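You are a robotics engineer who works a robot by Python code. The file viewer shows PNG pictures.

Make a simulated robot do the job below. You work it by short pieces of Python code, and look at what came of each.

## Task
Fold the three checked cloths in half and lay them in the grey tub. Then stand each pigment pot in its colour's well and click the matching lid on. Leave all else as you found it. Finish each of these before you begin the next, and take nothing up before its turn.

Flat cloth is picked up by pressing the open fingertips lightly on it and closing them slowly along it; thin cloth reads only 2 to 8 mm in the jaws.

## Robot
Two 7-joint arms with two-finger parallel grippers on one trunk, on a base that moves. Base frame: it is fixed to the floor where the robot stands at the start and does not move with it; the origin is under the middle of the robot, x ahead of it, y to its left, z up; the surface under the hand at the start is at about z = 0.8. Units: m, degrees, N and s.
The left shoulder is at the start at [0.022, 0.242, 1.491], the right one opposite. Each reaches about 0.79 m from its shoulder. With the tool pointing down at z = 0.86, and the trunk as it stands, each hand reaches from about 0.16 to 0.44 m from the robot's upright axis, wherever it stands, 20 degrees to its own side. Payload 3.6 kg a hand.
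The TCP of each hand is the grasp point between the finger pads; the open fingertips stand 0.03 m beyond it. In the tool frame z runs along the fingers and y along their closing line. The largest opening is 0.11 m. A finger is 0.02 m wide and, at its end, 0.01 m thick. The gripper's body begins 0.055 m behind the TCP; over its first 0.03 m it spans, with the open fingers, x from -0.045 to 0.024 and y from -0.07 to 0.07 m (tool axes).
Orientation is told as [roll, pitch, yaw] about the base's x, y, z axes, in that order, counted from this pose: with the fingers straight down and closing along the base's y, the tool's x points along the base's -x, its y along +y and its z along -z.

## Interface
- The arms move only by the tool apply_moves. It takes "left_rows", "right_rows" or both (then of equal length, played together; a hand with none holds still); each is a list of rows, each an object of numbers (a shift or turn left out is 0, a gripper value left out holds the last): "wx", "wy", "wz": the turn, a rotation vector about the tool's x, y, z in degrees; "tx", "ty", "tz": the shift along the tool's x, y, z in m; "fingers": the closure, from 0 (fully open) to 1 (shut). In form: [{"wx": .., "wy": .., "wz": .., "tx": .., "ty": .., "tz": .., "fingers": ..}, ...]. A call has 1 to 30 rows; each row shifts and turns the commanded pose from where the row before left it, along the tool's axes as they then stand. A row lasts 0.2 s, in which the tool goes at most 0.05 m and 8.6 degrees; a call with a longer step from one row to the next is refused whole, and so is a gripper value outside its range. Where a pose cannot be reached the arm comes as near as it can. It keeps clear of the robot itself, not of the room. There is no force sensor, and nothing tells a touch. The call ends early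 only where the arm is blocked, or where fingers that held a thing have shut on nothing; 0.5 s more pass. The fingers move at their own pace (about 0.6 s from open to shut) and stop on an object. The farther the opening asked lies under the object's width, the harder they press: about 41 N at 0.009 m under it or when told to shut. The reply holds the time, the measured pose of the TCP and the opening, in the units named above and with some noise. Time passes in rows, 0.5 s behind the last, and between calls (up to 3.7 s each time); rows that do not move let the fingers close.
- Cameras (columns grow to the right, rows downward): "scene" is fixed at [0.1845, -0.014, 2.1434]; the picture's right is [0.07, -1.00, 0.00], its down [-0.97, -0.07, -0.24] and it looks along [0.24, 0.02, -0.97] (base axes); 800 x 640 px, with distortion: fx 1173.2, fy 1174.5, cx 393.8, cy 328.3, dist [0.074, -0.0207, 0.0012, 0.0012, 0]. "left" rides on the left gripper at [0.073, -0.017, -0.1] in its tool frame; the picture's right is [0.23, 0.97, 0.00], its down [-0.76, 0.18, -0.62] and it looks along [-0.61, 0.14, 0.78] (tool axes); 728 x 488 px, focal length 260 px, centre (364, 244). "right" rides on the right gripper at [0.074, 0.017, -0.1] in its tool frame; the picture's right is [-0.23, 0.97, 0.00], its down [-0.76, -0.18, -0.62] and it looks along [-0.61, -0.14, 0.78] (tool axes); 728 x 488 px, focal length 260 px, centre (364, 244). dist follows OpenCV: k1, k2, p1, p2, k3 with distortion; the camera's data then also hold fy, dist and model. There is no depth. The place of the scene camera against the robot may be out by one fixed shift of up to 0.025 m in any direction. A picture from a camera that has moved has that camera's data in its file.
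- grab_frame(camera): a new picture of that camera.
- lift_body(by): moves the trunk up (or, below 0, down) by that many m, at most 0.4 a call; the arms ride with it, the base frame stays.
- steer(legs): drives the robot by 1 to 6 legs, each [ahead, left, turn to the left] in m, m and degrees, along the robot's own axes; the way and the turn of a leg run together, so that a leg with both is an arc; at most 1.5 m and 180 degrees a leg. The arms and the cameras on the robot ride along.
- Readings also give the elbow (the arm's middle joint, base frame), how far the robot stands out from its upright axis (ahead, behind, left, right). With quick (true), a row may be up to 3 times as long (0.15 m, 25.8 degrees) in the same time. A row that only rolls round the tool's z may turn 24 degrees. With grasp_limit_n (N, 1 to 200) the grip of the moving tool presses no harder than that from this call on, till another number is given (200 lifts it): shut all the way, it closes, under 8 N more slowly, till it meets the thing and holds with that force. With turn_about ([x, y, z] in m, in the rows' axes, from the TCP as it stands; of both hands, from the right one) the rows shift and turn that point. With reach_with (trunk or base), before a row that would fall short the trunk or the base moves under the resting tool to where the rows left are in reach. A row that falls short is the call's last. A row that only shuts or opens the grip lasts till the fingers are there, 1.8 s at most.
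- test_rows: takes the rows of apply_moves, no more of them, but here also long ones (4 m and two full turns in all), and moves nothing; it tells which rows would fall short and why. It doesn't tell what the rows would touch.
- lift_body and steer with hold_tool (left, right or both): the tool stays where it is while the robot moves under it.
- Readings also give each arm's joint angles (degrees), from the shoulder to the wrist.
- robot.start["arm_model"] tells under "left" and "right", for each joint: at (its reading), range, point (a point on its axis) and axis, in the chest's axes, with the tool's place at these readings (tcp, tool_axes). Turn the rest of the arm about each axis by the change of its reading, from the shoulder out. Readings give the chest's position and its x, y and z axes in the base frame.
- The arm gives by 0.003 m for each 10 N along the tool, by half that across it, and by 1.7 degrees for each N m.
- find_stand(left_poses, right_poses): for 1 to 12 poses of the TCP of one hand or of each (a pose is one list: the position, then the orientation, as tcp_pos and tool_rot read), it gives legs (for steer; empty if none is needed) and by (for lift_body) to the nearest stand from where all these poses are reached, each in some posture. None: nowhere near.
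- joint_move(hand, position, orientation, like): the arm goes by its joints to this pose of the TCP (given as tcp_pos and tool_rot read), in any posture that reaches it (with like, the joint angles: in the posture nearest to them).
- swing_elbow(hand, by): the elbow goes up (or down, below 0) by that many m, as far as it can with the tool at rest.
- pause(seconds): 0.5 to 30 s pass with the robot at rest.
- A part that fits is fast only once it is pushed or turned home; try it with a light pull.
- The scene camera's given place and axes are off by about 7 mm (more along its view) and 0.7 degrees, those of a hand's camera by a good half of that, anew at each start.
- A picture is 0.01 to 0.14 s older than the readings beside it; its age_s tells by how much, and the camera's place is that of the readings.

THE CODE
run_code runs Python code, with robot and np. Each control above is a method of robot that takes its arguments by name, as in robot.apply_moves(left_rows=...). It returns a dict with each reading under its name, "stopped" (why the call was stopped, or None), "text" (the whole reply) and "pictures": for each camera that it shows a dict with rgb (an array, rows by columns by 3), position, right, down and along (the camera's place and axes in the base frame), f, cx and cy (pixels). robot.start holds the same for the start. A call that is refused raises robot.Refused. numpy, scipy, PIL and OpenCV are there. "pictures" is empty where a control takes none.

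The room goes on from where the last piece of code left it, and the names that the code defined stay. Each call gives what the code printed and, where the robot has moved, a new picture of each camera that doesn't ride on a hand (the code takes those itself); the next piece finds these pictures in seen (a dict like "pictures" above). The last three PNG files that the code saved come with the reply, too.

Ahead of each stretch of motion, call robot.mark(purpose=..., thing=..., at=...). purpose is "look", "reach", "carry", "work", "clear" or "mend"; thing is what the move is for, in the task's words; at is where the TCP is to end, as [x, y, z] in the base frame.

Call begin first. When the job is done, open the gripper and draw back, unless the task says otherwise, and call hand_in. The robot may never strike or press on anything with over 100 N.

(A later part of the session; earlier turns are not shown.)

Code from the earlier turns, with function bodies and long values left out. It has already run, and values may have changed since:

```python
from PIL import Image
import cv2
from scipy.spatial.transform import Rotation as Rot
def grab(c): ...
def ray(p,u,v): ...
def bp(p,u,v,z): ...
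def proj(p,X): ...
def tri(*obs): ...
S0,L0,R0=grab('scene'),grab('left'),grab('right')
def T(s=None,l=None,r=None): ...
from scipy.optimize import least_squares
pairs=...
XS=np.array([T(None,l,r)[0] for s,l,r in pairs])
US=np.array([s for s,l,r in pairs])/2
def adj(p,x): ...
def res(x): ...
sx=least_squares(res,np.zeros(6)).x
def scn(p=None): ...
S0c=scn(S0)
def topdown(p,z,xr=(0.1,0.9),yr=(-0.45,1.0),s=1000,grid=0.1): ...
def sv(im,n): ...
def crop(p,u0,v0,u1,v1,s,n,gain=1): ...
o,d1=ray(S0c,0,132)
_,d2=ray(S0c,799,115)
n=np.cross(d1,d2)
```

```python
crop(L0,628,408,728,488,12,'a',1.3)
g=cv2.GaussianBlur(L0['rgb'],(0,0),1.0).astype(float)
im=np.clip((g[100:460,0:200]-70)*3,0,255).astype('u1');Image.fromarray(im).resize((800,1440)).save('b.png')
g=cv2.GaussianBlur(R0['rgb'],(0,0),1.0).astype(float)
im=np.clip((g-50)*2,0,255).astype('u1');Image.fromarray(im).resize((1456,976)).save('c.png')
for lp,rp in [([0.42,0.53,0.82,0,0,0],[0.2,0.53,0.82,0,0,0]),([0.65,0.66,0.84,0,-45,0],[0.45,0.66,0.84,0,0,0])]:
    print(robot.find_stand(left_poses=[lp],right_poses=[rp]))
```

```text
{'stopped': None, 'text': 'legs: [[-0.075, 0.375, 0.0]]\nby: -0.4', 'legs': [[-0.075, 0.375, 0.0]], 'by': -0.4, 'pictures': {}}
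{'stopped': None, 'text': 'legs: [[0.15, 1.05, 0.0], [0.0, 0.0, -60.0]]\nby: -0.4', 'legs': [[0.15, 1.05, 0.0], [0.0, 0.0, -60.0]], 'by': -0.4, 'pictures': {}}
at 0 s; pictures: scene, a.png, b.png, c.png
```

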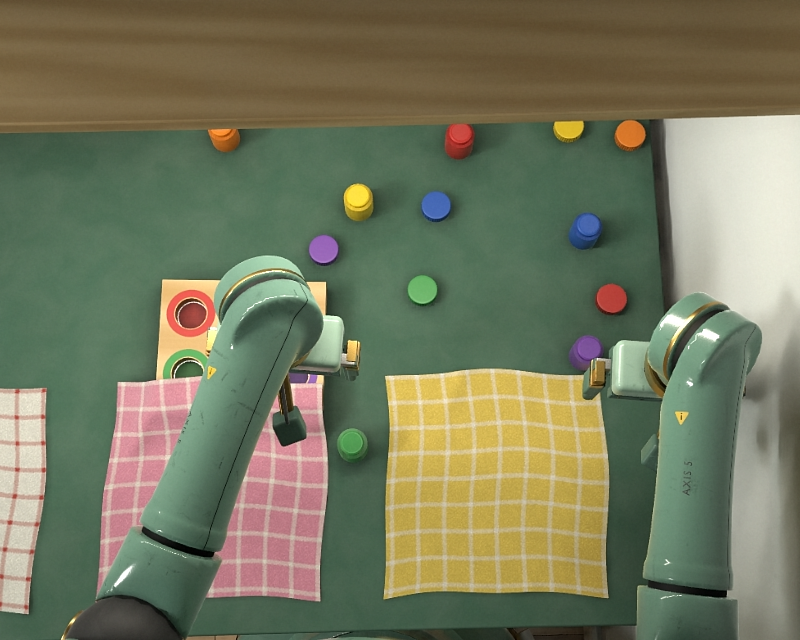

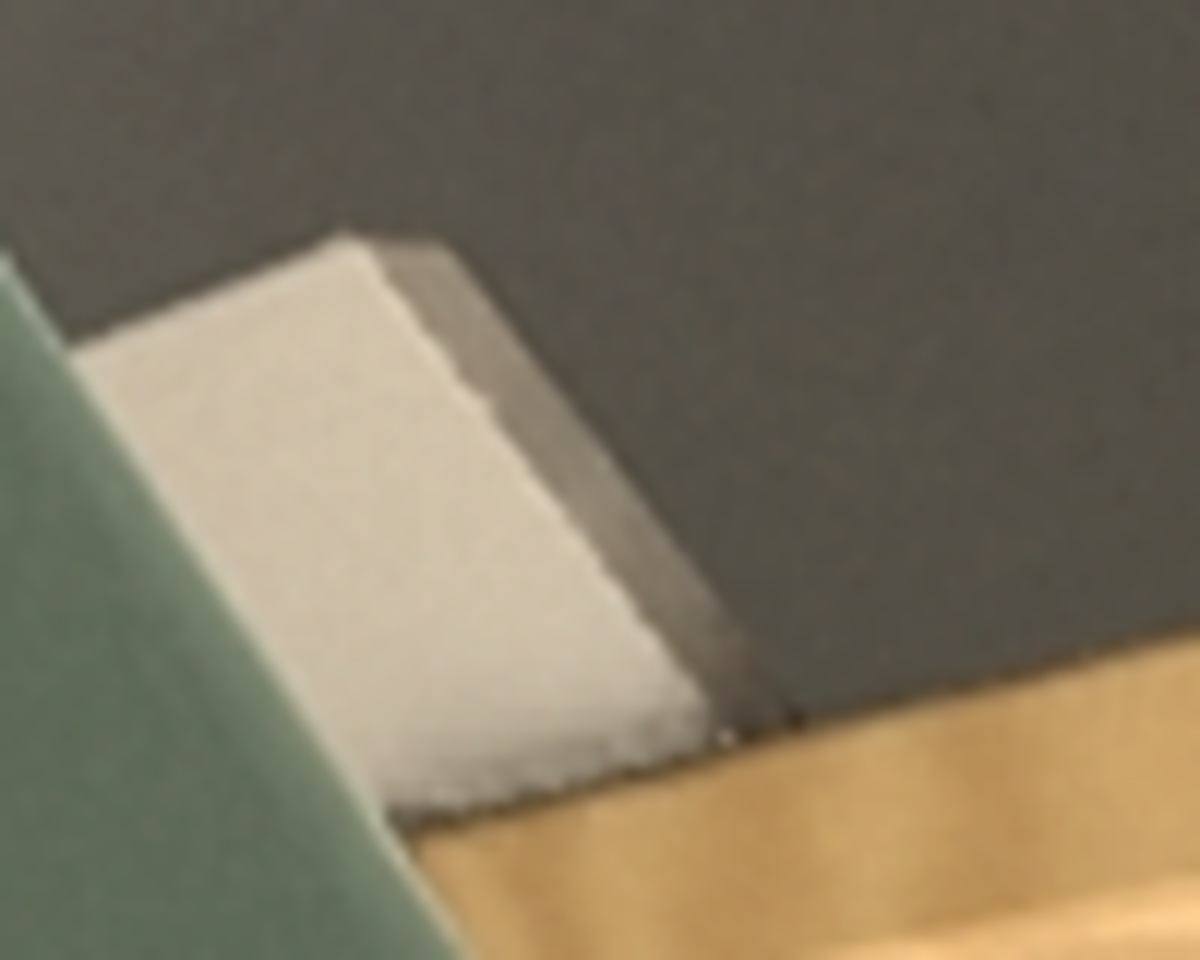

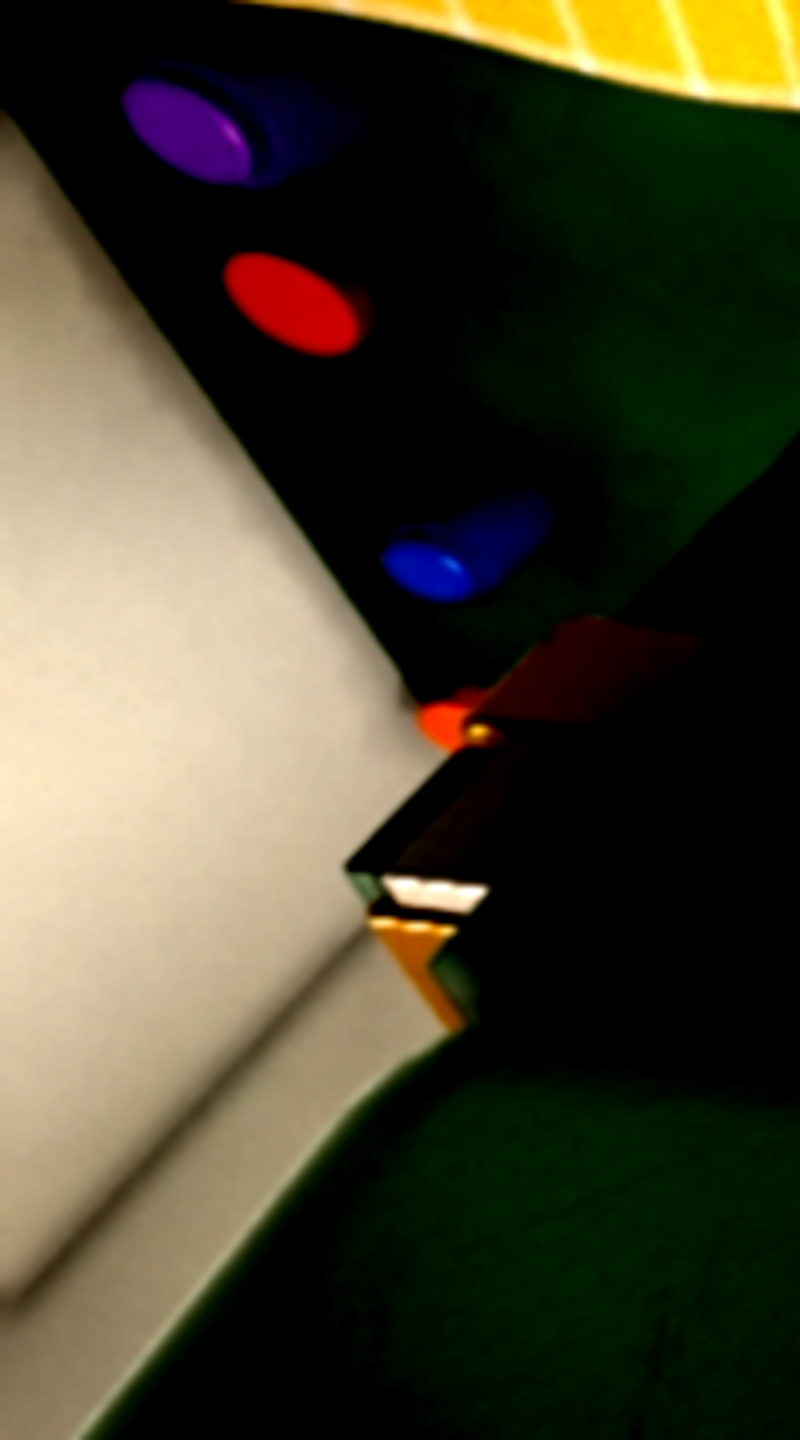

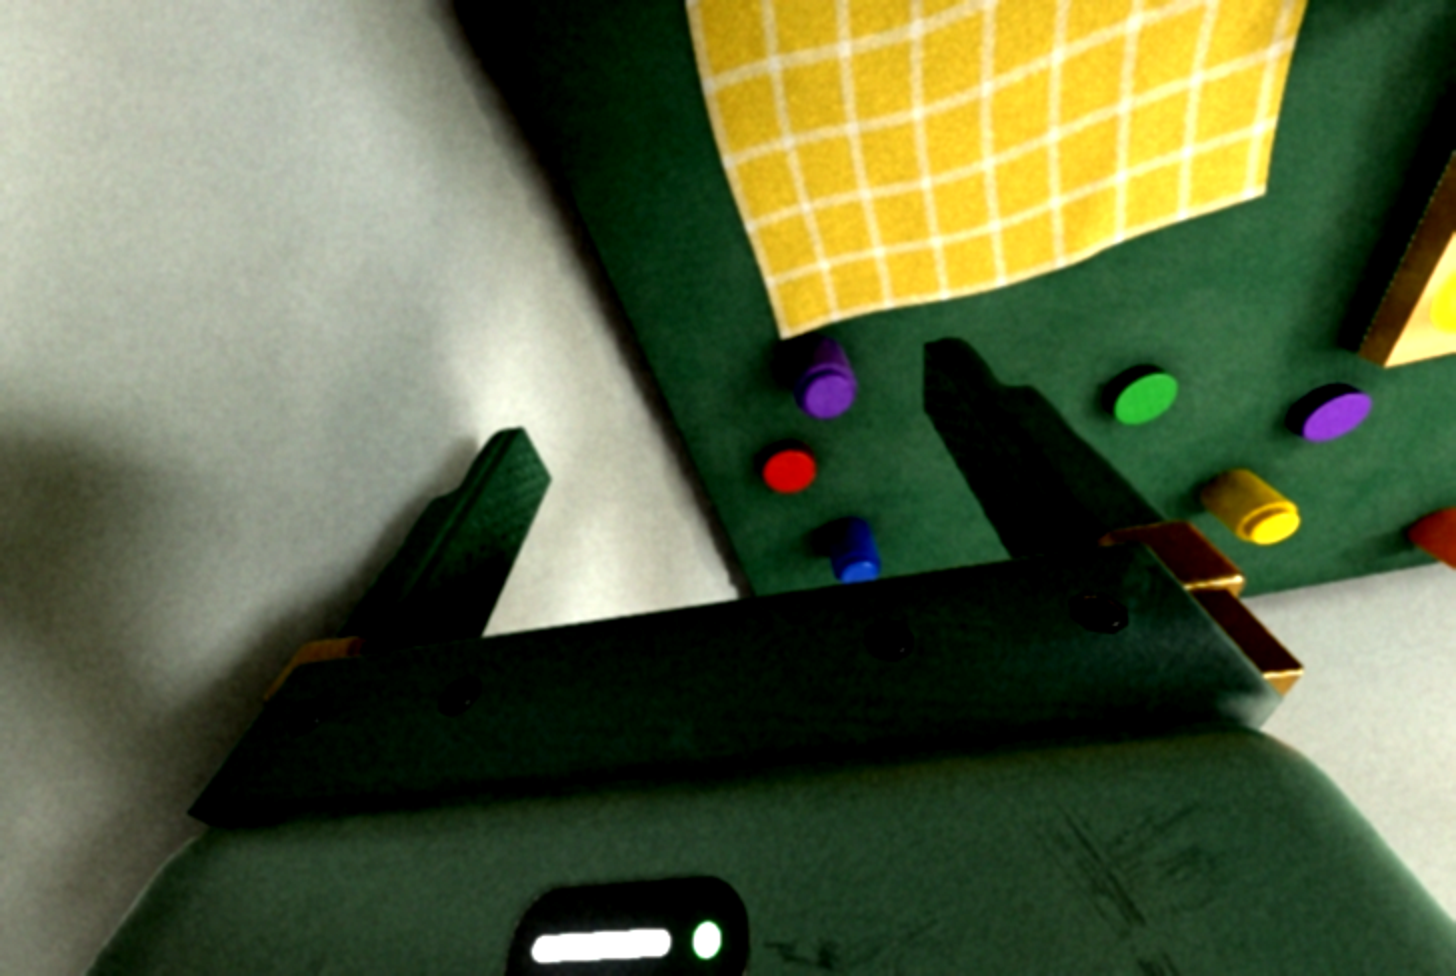

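```python
def hdir(p,a,b):
    o,d1=ray(p,*a);_,d2=ray(p,*b);n=np.cross(d1,d2);h=np.cross(n,[0,0,1]);h/=np.linalg.norm(h);return h,np.degrees(np.arctan2(h[1],h[0])),d1,d2
print(hdir(L0,(662.6,478),(728,460.3)))
print(hdir(S0c,(0,132),(799,115)))
print('baseboard',hdir(L0,(1303/2,690/2),(728,697/2)))
print('front edge',[bp(S0c,u,v,0.79) for u,v in[(200,635),(400,631),(635,624)]])
print('right edge',[bp(S0c,u,v,0.79) for u,v in[(650,120),(664,305)]],[bp(R0,u/2,v/2,0.79) for u,v in[(483,0),(751,595)]])
print('back edge',[bp(R0,u/2,v/2,0.79) for u,v in[(1255,596),(1445,564)]])
print(robot.test_rows(left_rows=[{'tx':-0.1,'tz':0.2}])['text'])
print(robot.test_rows(left_rows=[{'tx':0.0,'tz':0.2}])['text'])
print(robot.test_rows(left_rows=[{'tx':0.2,'tz':0.2}])['text'])
print(robot.test_rows(left_rows=[{'tx':-0.25,'tz':0.2},{'wy':45}])['text'])
print(robot.test_rows(left_rows=[{'tx':-0.25,'tz':0.2},{'wy':-45}])['text'])
```

```text
(array([ 0.9924,  0.1227, -0.    ]), np.float64(7.04797140403384), array([ 0.5772,  0.8071, -0.1243]), array([ 0.4763,  0.8686, -0.1367]))
(array([-0.101 ,  0.9949,  0.    ]), np.float64(95.79663235520509), array([ 0.3442,  0.3384, -0.8758]), array([ 0.4044, -0.2894, -0.8676]))
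baseboard (array([ 0.1509, -0.9886,  0.    ]), np.float64(-81.32309876316704), array([ 0.4159,  0.8397, -0.3492]), array([ 0.3295,  0.8955, -0.2992]))
front edge [array([0.121 , 0.2048, 0.79  ]), array([ 0.1424, -0.0201,  0.79  ]), array([ 0.1718, -0.2842,  0.79  ])]
right edge [array([ 0.7856, -0.285 ,  0.79  ]), array([ 0.5472, -0.309 ,  0.79  ])] [array([ 0.2756, -0.3356,  0.79  ]), array([ 0.6859, -0.2995,  0.79  ])]
back edge [array([0.7868, 0.1419, 0.79  ]), array([0.776 , 0.2823, 0.79  ])]
left hand would fall short: row 1 (row 1: the arm is stretched; short by 0.088 m and 0.0 degrees; the last pose is in reach with the trunk moved by -0.2 m; with reach_with the robot looks for a place from which the rows are in reach)
left hand would fall short: row 1 (row 1: the arm is stretched; short by 0.021 m and 0.0 degrees; the last pose is in reach with the trunk moved by -0.1 m; with reach_with the robot looks for a place from which the rows are in reach)
every row is in reach
left hand would fall short: row 1, 2 (row 1: the arm is stretched; short by 0.196 m and 0.0 degrees; no clear posture reaches the last pose from here; it does with the base 0.3 m ahead and 0.0 to the left and the trunk moved by -0.3; with reach_with the robot looks for a place from which the rows are in reach)
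left hand would fall short: row 1, 2 (row 1: the arm is stretched; short by 0.196 m and 0.0 degrees; the last pose is in reach with the trunk moved by -0.25 m; with reach_with the robot looks for a place from which the rows are in reach)
at 0 s; pictures: scene
```

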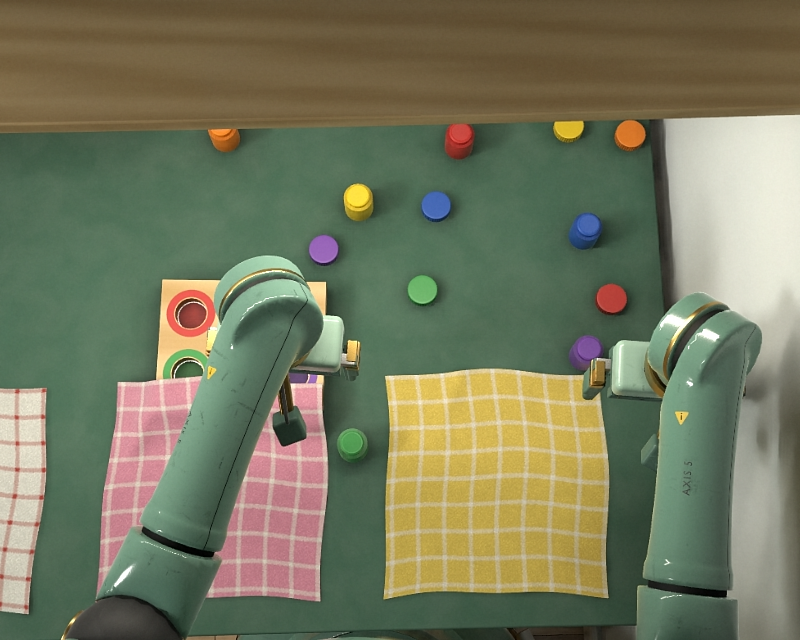

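```python
acc=np.mean([grab('scene')['rgb'].astype(float) for i in range(6)],0)
Sa=dict(S0c);Sa['rgb']=acc.astype('u1')
crop(Sa,160,600,420,640,6,'a',1.8);crop(Sa,400,600,660,640,6,'b',1.8)
acc=np.mean([grab('left')['rgb'].astype(float) for i in range(6)],0)
La=dict(L0);La['rgb']=acc.astype('u1')
crop(La,600,260,728,400,8,'c',2.5)
```

```text
at 0 s; pictures: a.png, b.png, c.png
```

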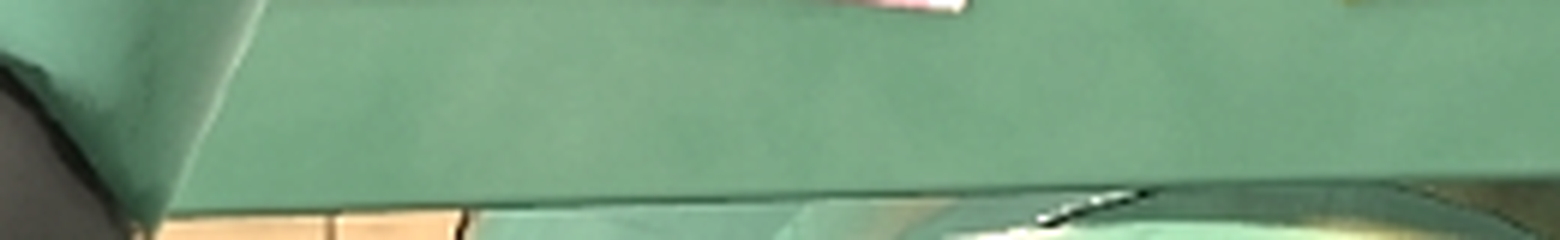

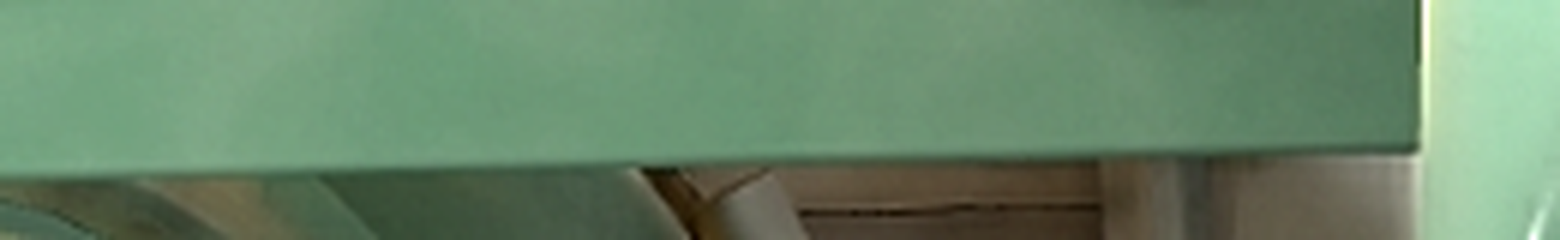

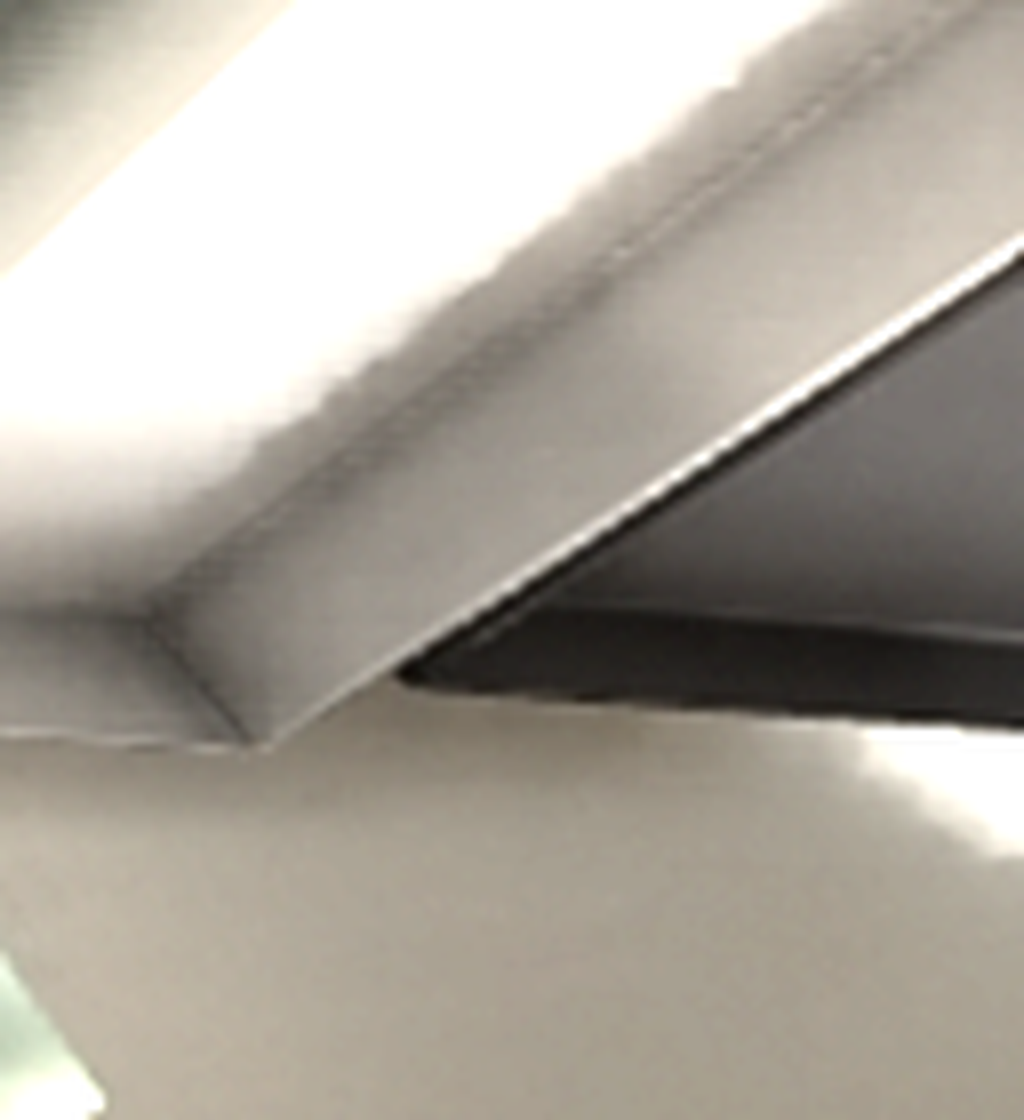

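```python
print('wall foot',bp(S0c,584,633,0),bp(S0c,600,633,0.08))
for x in(0.5,0.55,0.6,0.65,0.7,0.75):
    for pitch in(0,-20,-40):
        r=robot.find_stand(left_poses=[[x,0.24,0.83,0,pitch,0]])
        print(x,pitch,r['legs'],r['by'], robot.test_rows(left_rows=[{'tx':-(x-0.397),'ty':0.13,'tz':0.195},{'wy':pitch}])['text'].split(';')[2:3])
```

```text
wall foot [ 0.1538 -0.3525  0.    ] [ 0.1565 -0.367   0.08  ]
0.5 0 [] -0.3 [' the last pose is in reach with the trunk moved by -0.2 m']
0.5 -20 [] -0.2 [' the last pose is in reach with the trunk moved by -0.1 m']
0.5 -40 [] -0.2 [' the last pose is in reach with the trunk moved by -0.1 m']
0.55 0 [] -0.4 [' the last pose is in reach with the trunk moved by -0.25 m']
0.55 -20 [] -0.3 [' the last pose is in reach with the trunk moved by -0.15 m']
0.55 -40 [] -0.3 [' the last pose is in reach with the trunk moved by -0.15 m']
0.6 0 [[0.075, 0.0, 0.0]] -0.3 [' the last pose is in reach with the trunk moved by -0.3 m']
0.6 -20 [] -0.4 [' the last pose is in reach with the trunk moved by -0.25 m']
0.6 -40 [] -0.3 [' the last pose is in reach with the trunk moved by -0.2 m']
0.65 0 [] -0.6 [' the last pose is in reach with the trunk moved by -0.4 m']
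0.65 -20 [] -0.4 [' the last pose is in reach with the trunk moved by -0.3 m']
0.65 -40 [] -0.4 [' the last pose is in reach with the trunk moved by -0.25 m']
0.7 0 [] -0.6 [' the last pose is in reach with the trunk moved by -0.5 m']
0.7 -20 [] -0.5 [' the last pose is in reach with the trunk moved by -0.35 m']
0.7 -40 [] -0.4 [' the last pose is in reach with the trunk moved by -0.3 m']
0.75 0 [] -0.6 [' the last pose is in reach with the trunk moved by -0.5 m']
0.75 -20 [] -0.6 [' the last pose is in reach with the trunk moved by -0.45 m']
0.75 -40 [] -0.5 [' the last pose is in reach with the trunk moved by -0.4 m']
at 0 s; pictures: scene
```

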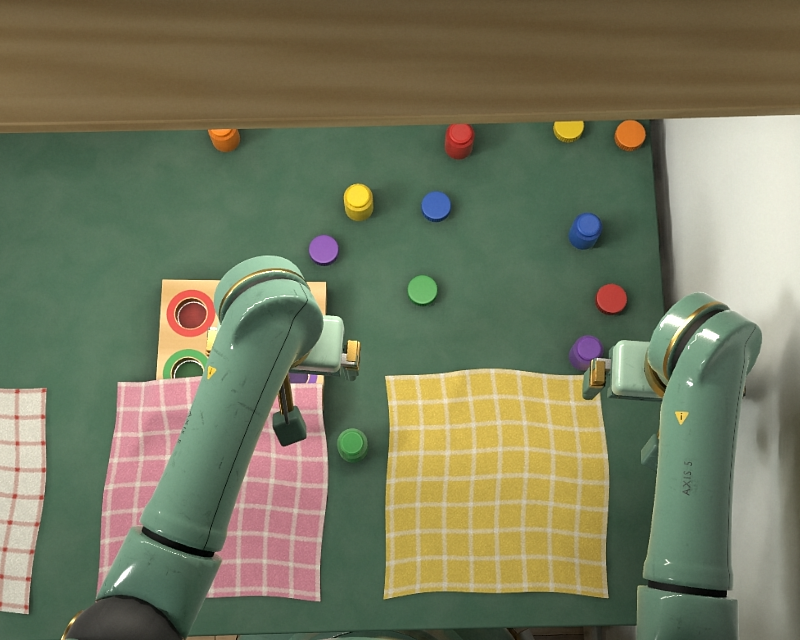

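```python
TH=np.radians(5.7);U=np.array([np.cos(TH),np.sin(TH),0]);W=np.array([-np.sin(TH),np.cos(TH),0]);RT=np.c_[U,W,[0,0,1]]
def t2b(p): return RT@np.array(p,float)
def b2t(p): return RT.T@np.array(p,float)
def show(r):
    print(r['text']); 
    if r.get('stopped'): print('STOPPED',r['stopped'])
robot.mark(purpose='reach',thing='white checked cloth',at=[0.35,0.64,1.02])
r=robot.steer(legs=[[-0.005,0.06,5.7],[0,0.19,0]]);show(r)
L1,R1=grab('left'),grab('right')
def big(p,n,g=1.0): crop(p,0,0,728,488,2,n,g)
big(L1,'a',1.3);big(R1,'b',1.3)
```

```text
t: 4.0
left_tcp_pos: [0.3559, 0.4005, 1.0255]
left_tool_rot: [0.2, 0.2, 6.3]
left_width: 0.1102
left_joint angles: [15.0, -3.3, -20.5, 84.7, 45.3, -124.0, 64.6]
left_elbow: [0.077, 0.4752, 1.197]
right_tcp_pos: [0.3957, 0.0369, 0.9957]
right_tool_rot: [-0.1, 0.3, 6.2]
right_width: 0.1102
right_joint angles: [11.3, -0.2, 2.5, 84.0, 139.9, 117.2, 138.0]
right_elbow: [0.1069, 0.0201, 1.1899]
trunk travel left (down, up): [-0.604, 0.159]
robot x, y, heading: [-0.0286, 0.2475, 6.1]
stands out: [0.46, 0.29, 0.3, 0.32]
chest position: [-0.0243, 0.2483, 1.4909]
chest axes: [[0.9946, 0.1033, -0.0069], [-0.1033, 0.9947, 0.0006], [0.0069, 0.0001, 1.0]]
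at 4 s; pictures: scene, a.png, b.png
```

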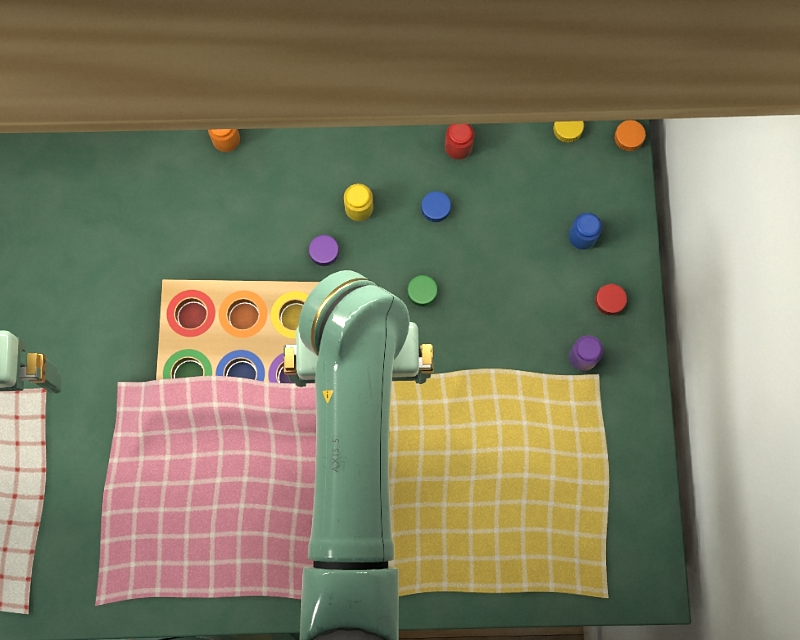

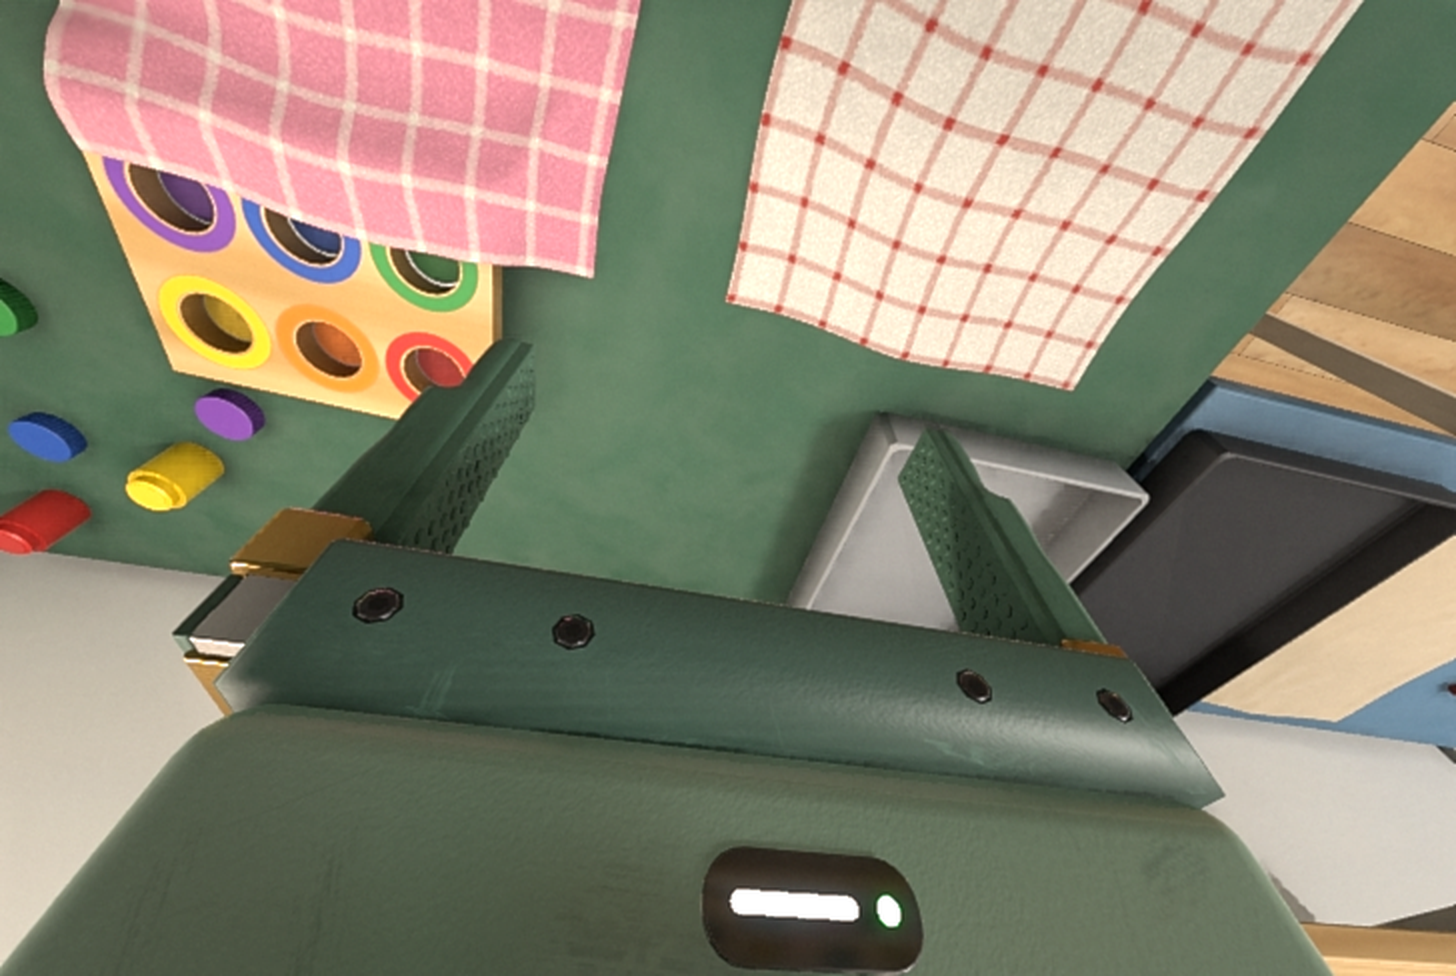

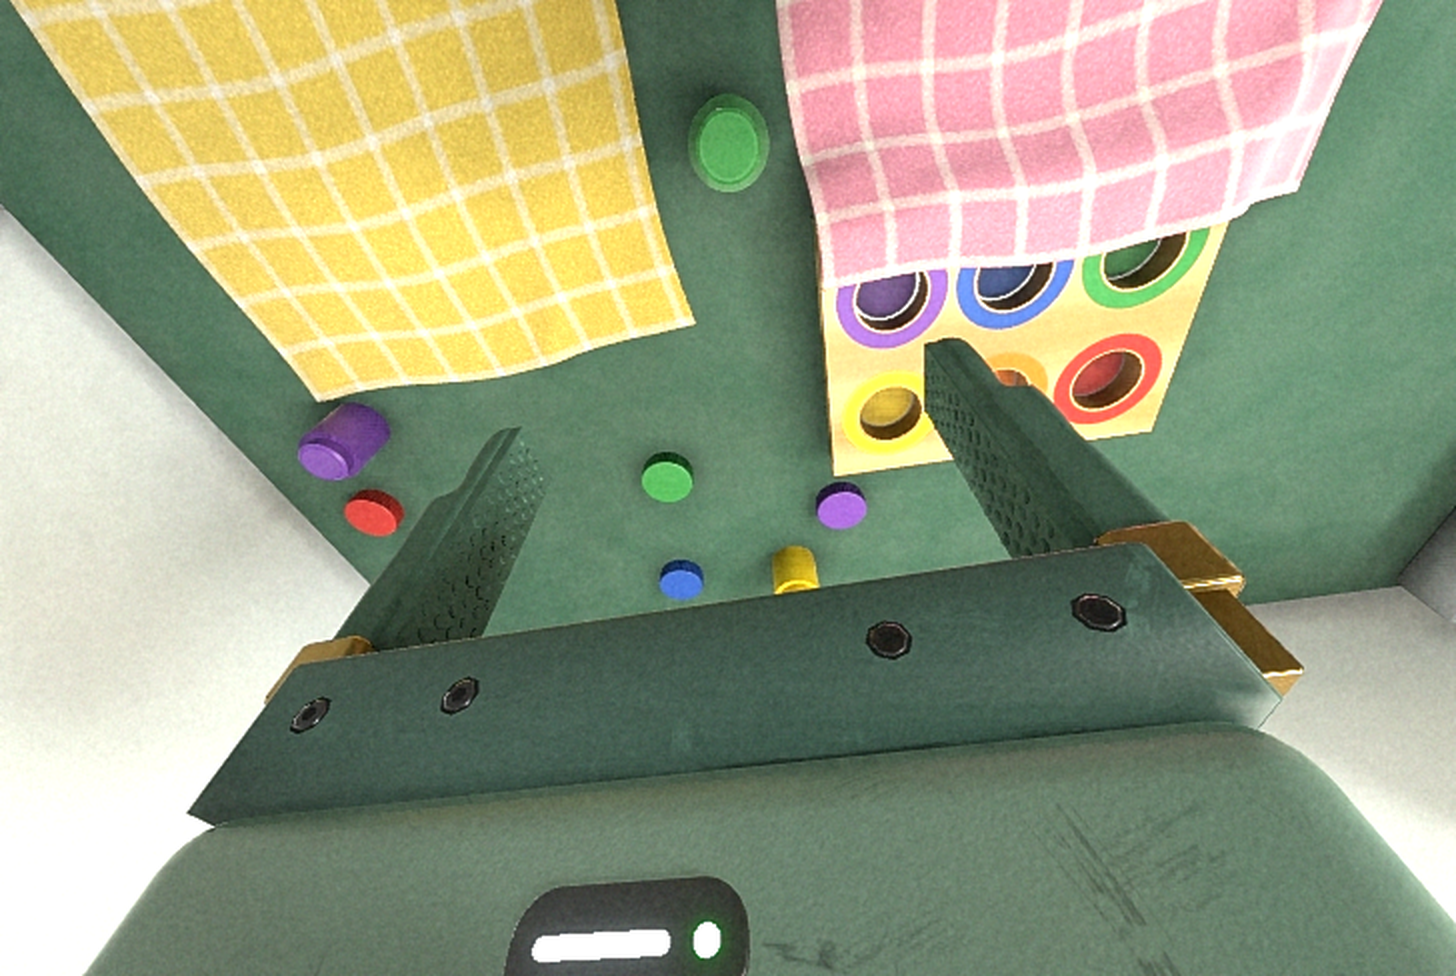

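```python
def TT(*o):
    X,e=tri(*[(p,u/2,v/2) for p,u,v in o]);return b2t(X),e
print('tub NR bottom',TT((L0,1296,430),(L1,879,413)))
print('tub NR top',TT((L0,1340,464),(L1,889,447)))
print('white FR',TT((L0,1178,343),(L1,727,301)))
print('pink FL',TT((L0,1057,333),(L1,594,277),(R1,1297,190)))
print('pink FR',TT((L0,686,277),(L1,82,152),(R1,822,287)))
print('tray FR',TT((L0,666,452),(L1,173,371),(R1,834,476),(R0,1386,366)))
print('yc FL',TT((L0,568,267),(R1,695,323),(R0,1265,194)))
print('yc FR',TT((L0,108,198),(R1,318,401),(R0,783,339)))
for z in(0.79,0.825,0.83): print(z,[b2t(bp(L1,u/2,v/2,z)) for u,v in[(889,447),(1147,497),(1112,458),(1075,389),(1362,0)]],b2t(bp(L0,631,351.5,z)),b2t(bp(R1,700,293,z)))
print(hdir(L1,(1300/2,924/2),(728,932/2)))
def topT(p,z,ur=(0.1,0.9),wr=(-0.45,1.0),s=1000,grid=0.1):
    q=dict(p)
    for k in('position','right','down','along'):q[k]=RT.T@np.array(p[k])
    return topdown(q,z,ur,wr,s,grid)
sv(topT(L1,0.792,wr=(-0.1,1.4)),'a');S1=scn(seen['scene']);sv(topT(S1,0.792,wr=(-0.45,0.55),s=1400),'b')
crop(L1,600,330,728,488,7,'c',1.5)
```

```text
tub NR bottom (array([0.4736, 0.4912, 0.8104]), array([0.0009, 0.0009]))
tub NR top (array([0.4766, 0.49  , 0.8484]), array([0.0011, 0.0011]))
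white FR (array([0.4267, 0.3707, 0.8025]), array([0.0001, 0.0001]))
pink FL (array([0.4325, 0.2891, 0.7959]), array([0.0035, 0.0015, 0.0037]))
pink FR (array([0.4213, 0.0457, 0.8224]), array([0.0043, 0.0032, 0.0055]))
tray FR (array([0.5417, 0.0418, 0.8233]), array([0.0044, 0.0025, 0.0057, 0.0023]))
yc FL (array([ 0.4315, -0.0261,  0.7967]), array([0.0046, 0.0047, 0.0011]))
yc FR (array([ 0.4276, -0.2774,  0.7981]), array([0.0047, 0.0043, 0.0012]))
0.79 [array([0.5109, 0.5211, 0.79  ]), array([0.5066, 0.7538, 0.79  ]), array([0.479 , 0.6976, 0.79  ]), array([0.4329, 0.6301, 0.79  ]), array([0.2218, 0.6314, 0.79  ])] [0.8432 0.7979 0.79  ] [0.7957 0.5129 0.79  ]
0.825 [array([0.4911, 0.5027, 0.825 ]), array([0.4873, 0.7112, 0.825 ]), array([0.4626, 0.6609, 0.825 ]), array([0.4213, 0.6003, 0.825 ]), array([0.2322, 0.6015, 0.825 ])] [0.7899 0.7211 0.825 ] [0.7418 0.4559 0.825 ]
0.83 [array([0.4883, 0.5   , 0.83  ]), array([0.4846, 0.7051, 0.83  ]), array([0.4602, 0.6556, 0.83  ]), array([0.4196, 0.5961, 0.83  ]), array([0.2336, 0.5972, 0.83  ])] [0.7823 0.7101 0.83  ] [0.7341 0.4478 0.83  ]
(array([ 0.1529, -0.9882,  0.    ]), np.float64(-81.20687709651864), array([ 0.4916,  0.8577, -0.1507]), array([ 0.3908,  0.9115, -0.1284]))
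at 4 s; pictures: a.png, b.png, c.png
```

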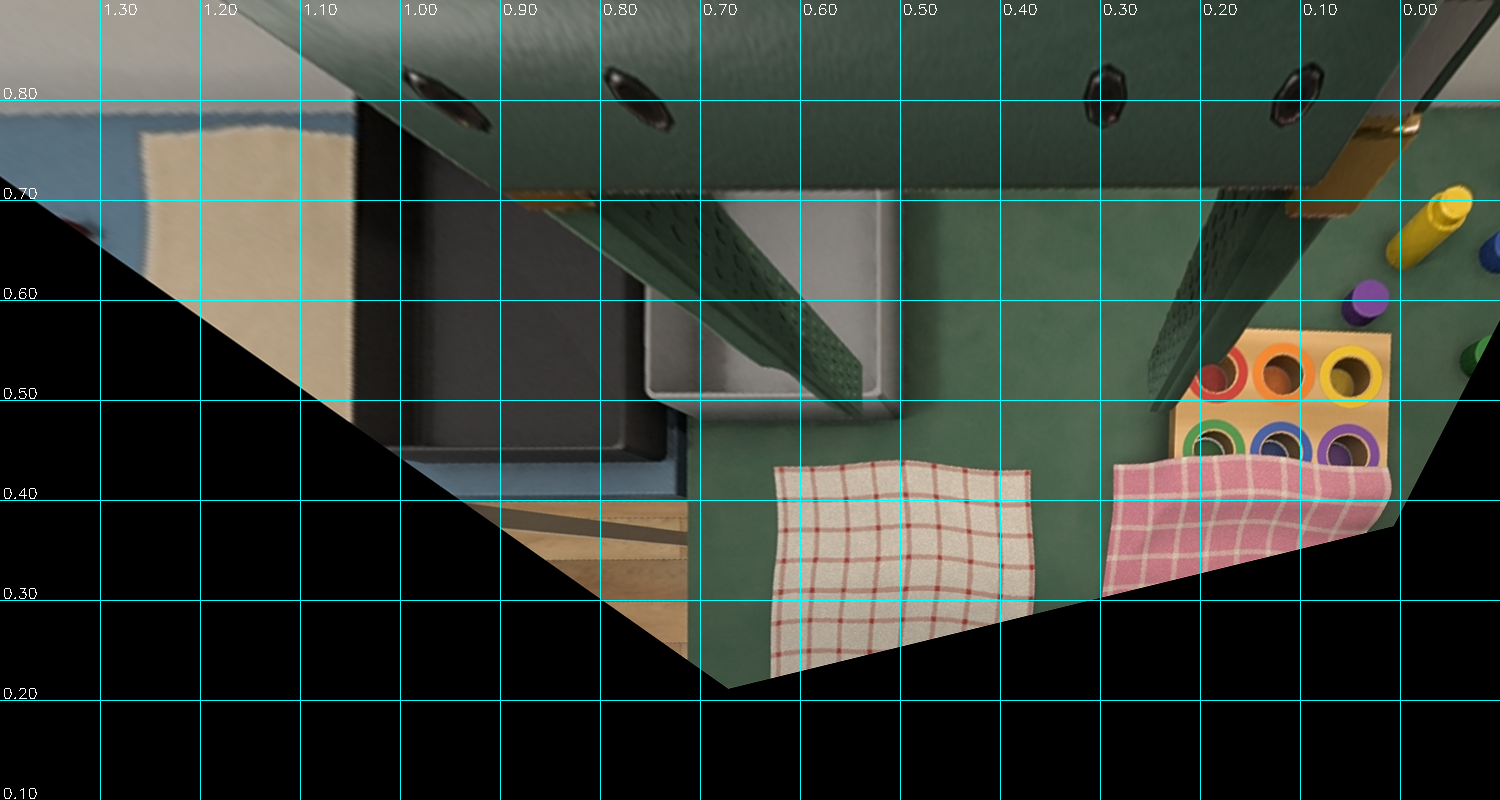

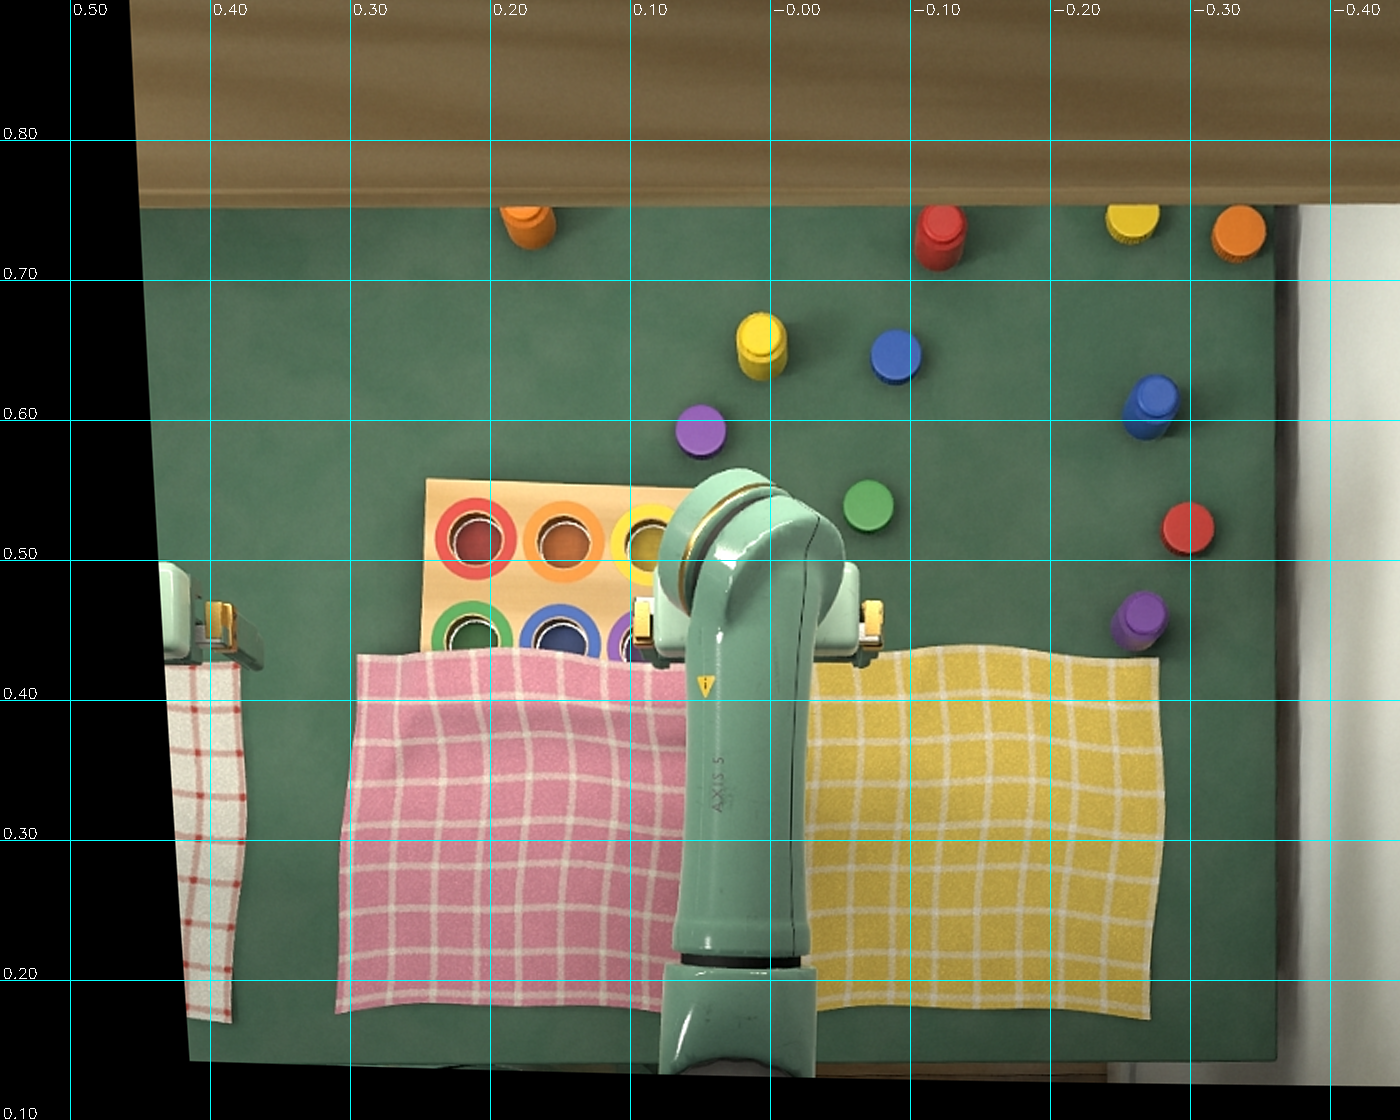

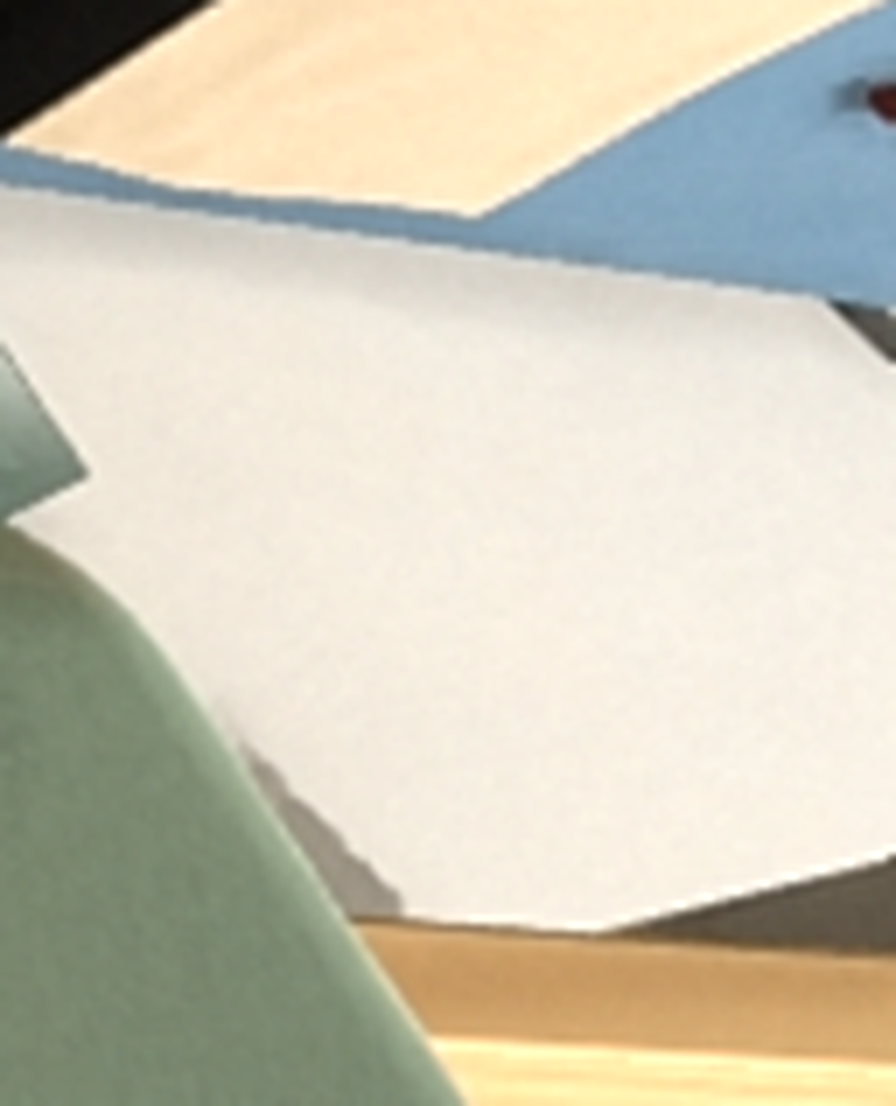

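```python
r=robot.steer(legs=[[0.0,0.14,0]]);show(r)
L2,R2=grab('left'),grab('right')
big(L2,'a',1.3);big(R2,'b',1.1)
```

```text
t: 5.6
left_tcp_pos: [0.3416, 0.5384, 1.0255]
left_tool_rot: [0.2, 0.2, 6.3]
left_width: 0.1102
left_joint angles: [15.0, -3.3, -20.5, 84.7, 45.3, -124.0, 64.6]
left_elbow: [0.0631, 0.6139, 1.1969]
right_tcp_pos: [0.3812, 0.1749, 0.9953]
right_tool_rot: [0.0, 0.3, 6.2]
right_width: 0.1102
right_joint angles: [11.3, -0.2, 2.5, 84.0, 139.9, 117.1, 138.0]
right_elbow: [0.093, 0.159, 1.19]
trunk travel left (down, up): [-0.604, 0.159]
robot x, y, heading: [-0.0382, 0.3895, 6.0]
stands out: [0.46, 0.29, 0.3, 0.32]
chest position: [-0.0386, 0.3861, 1.491]
chest axes: [[0.9946, 0.1032, -0.0069], [-0.1032, 0.9947, 0.0017], [0.007, -0.001, 1.0]]
at 6 s; pictures: scene, a.png, b.png
```

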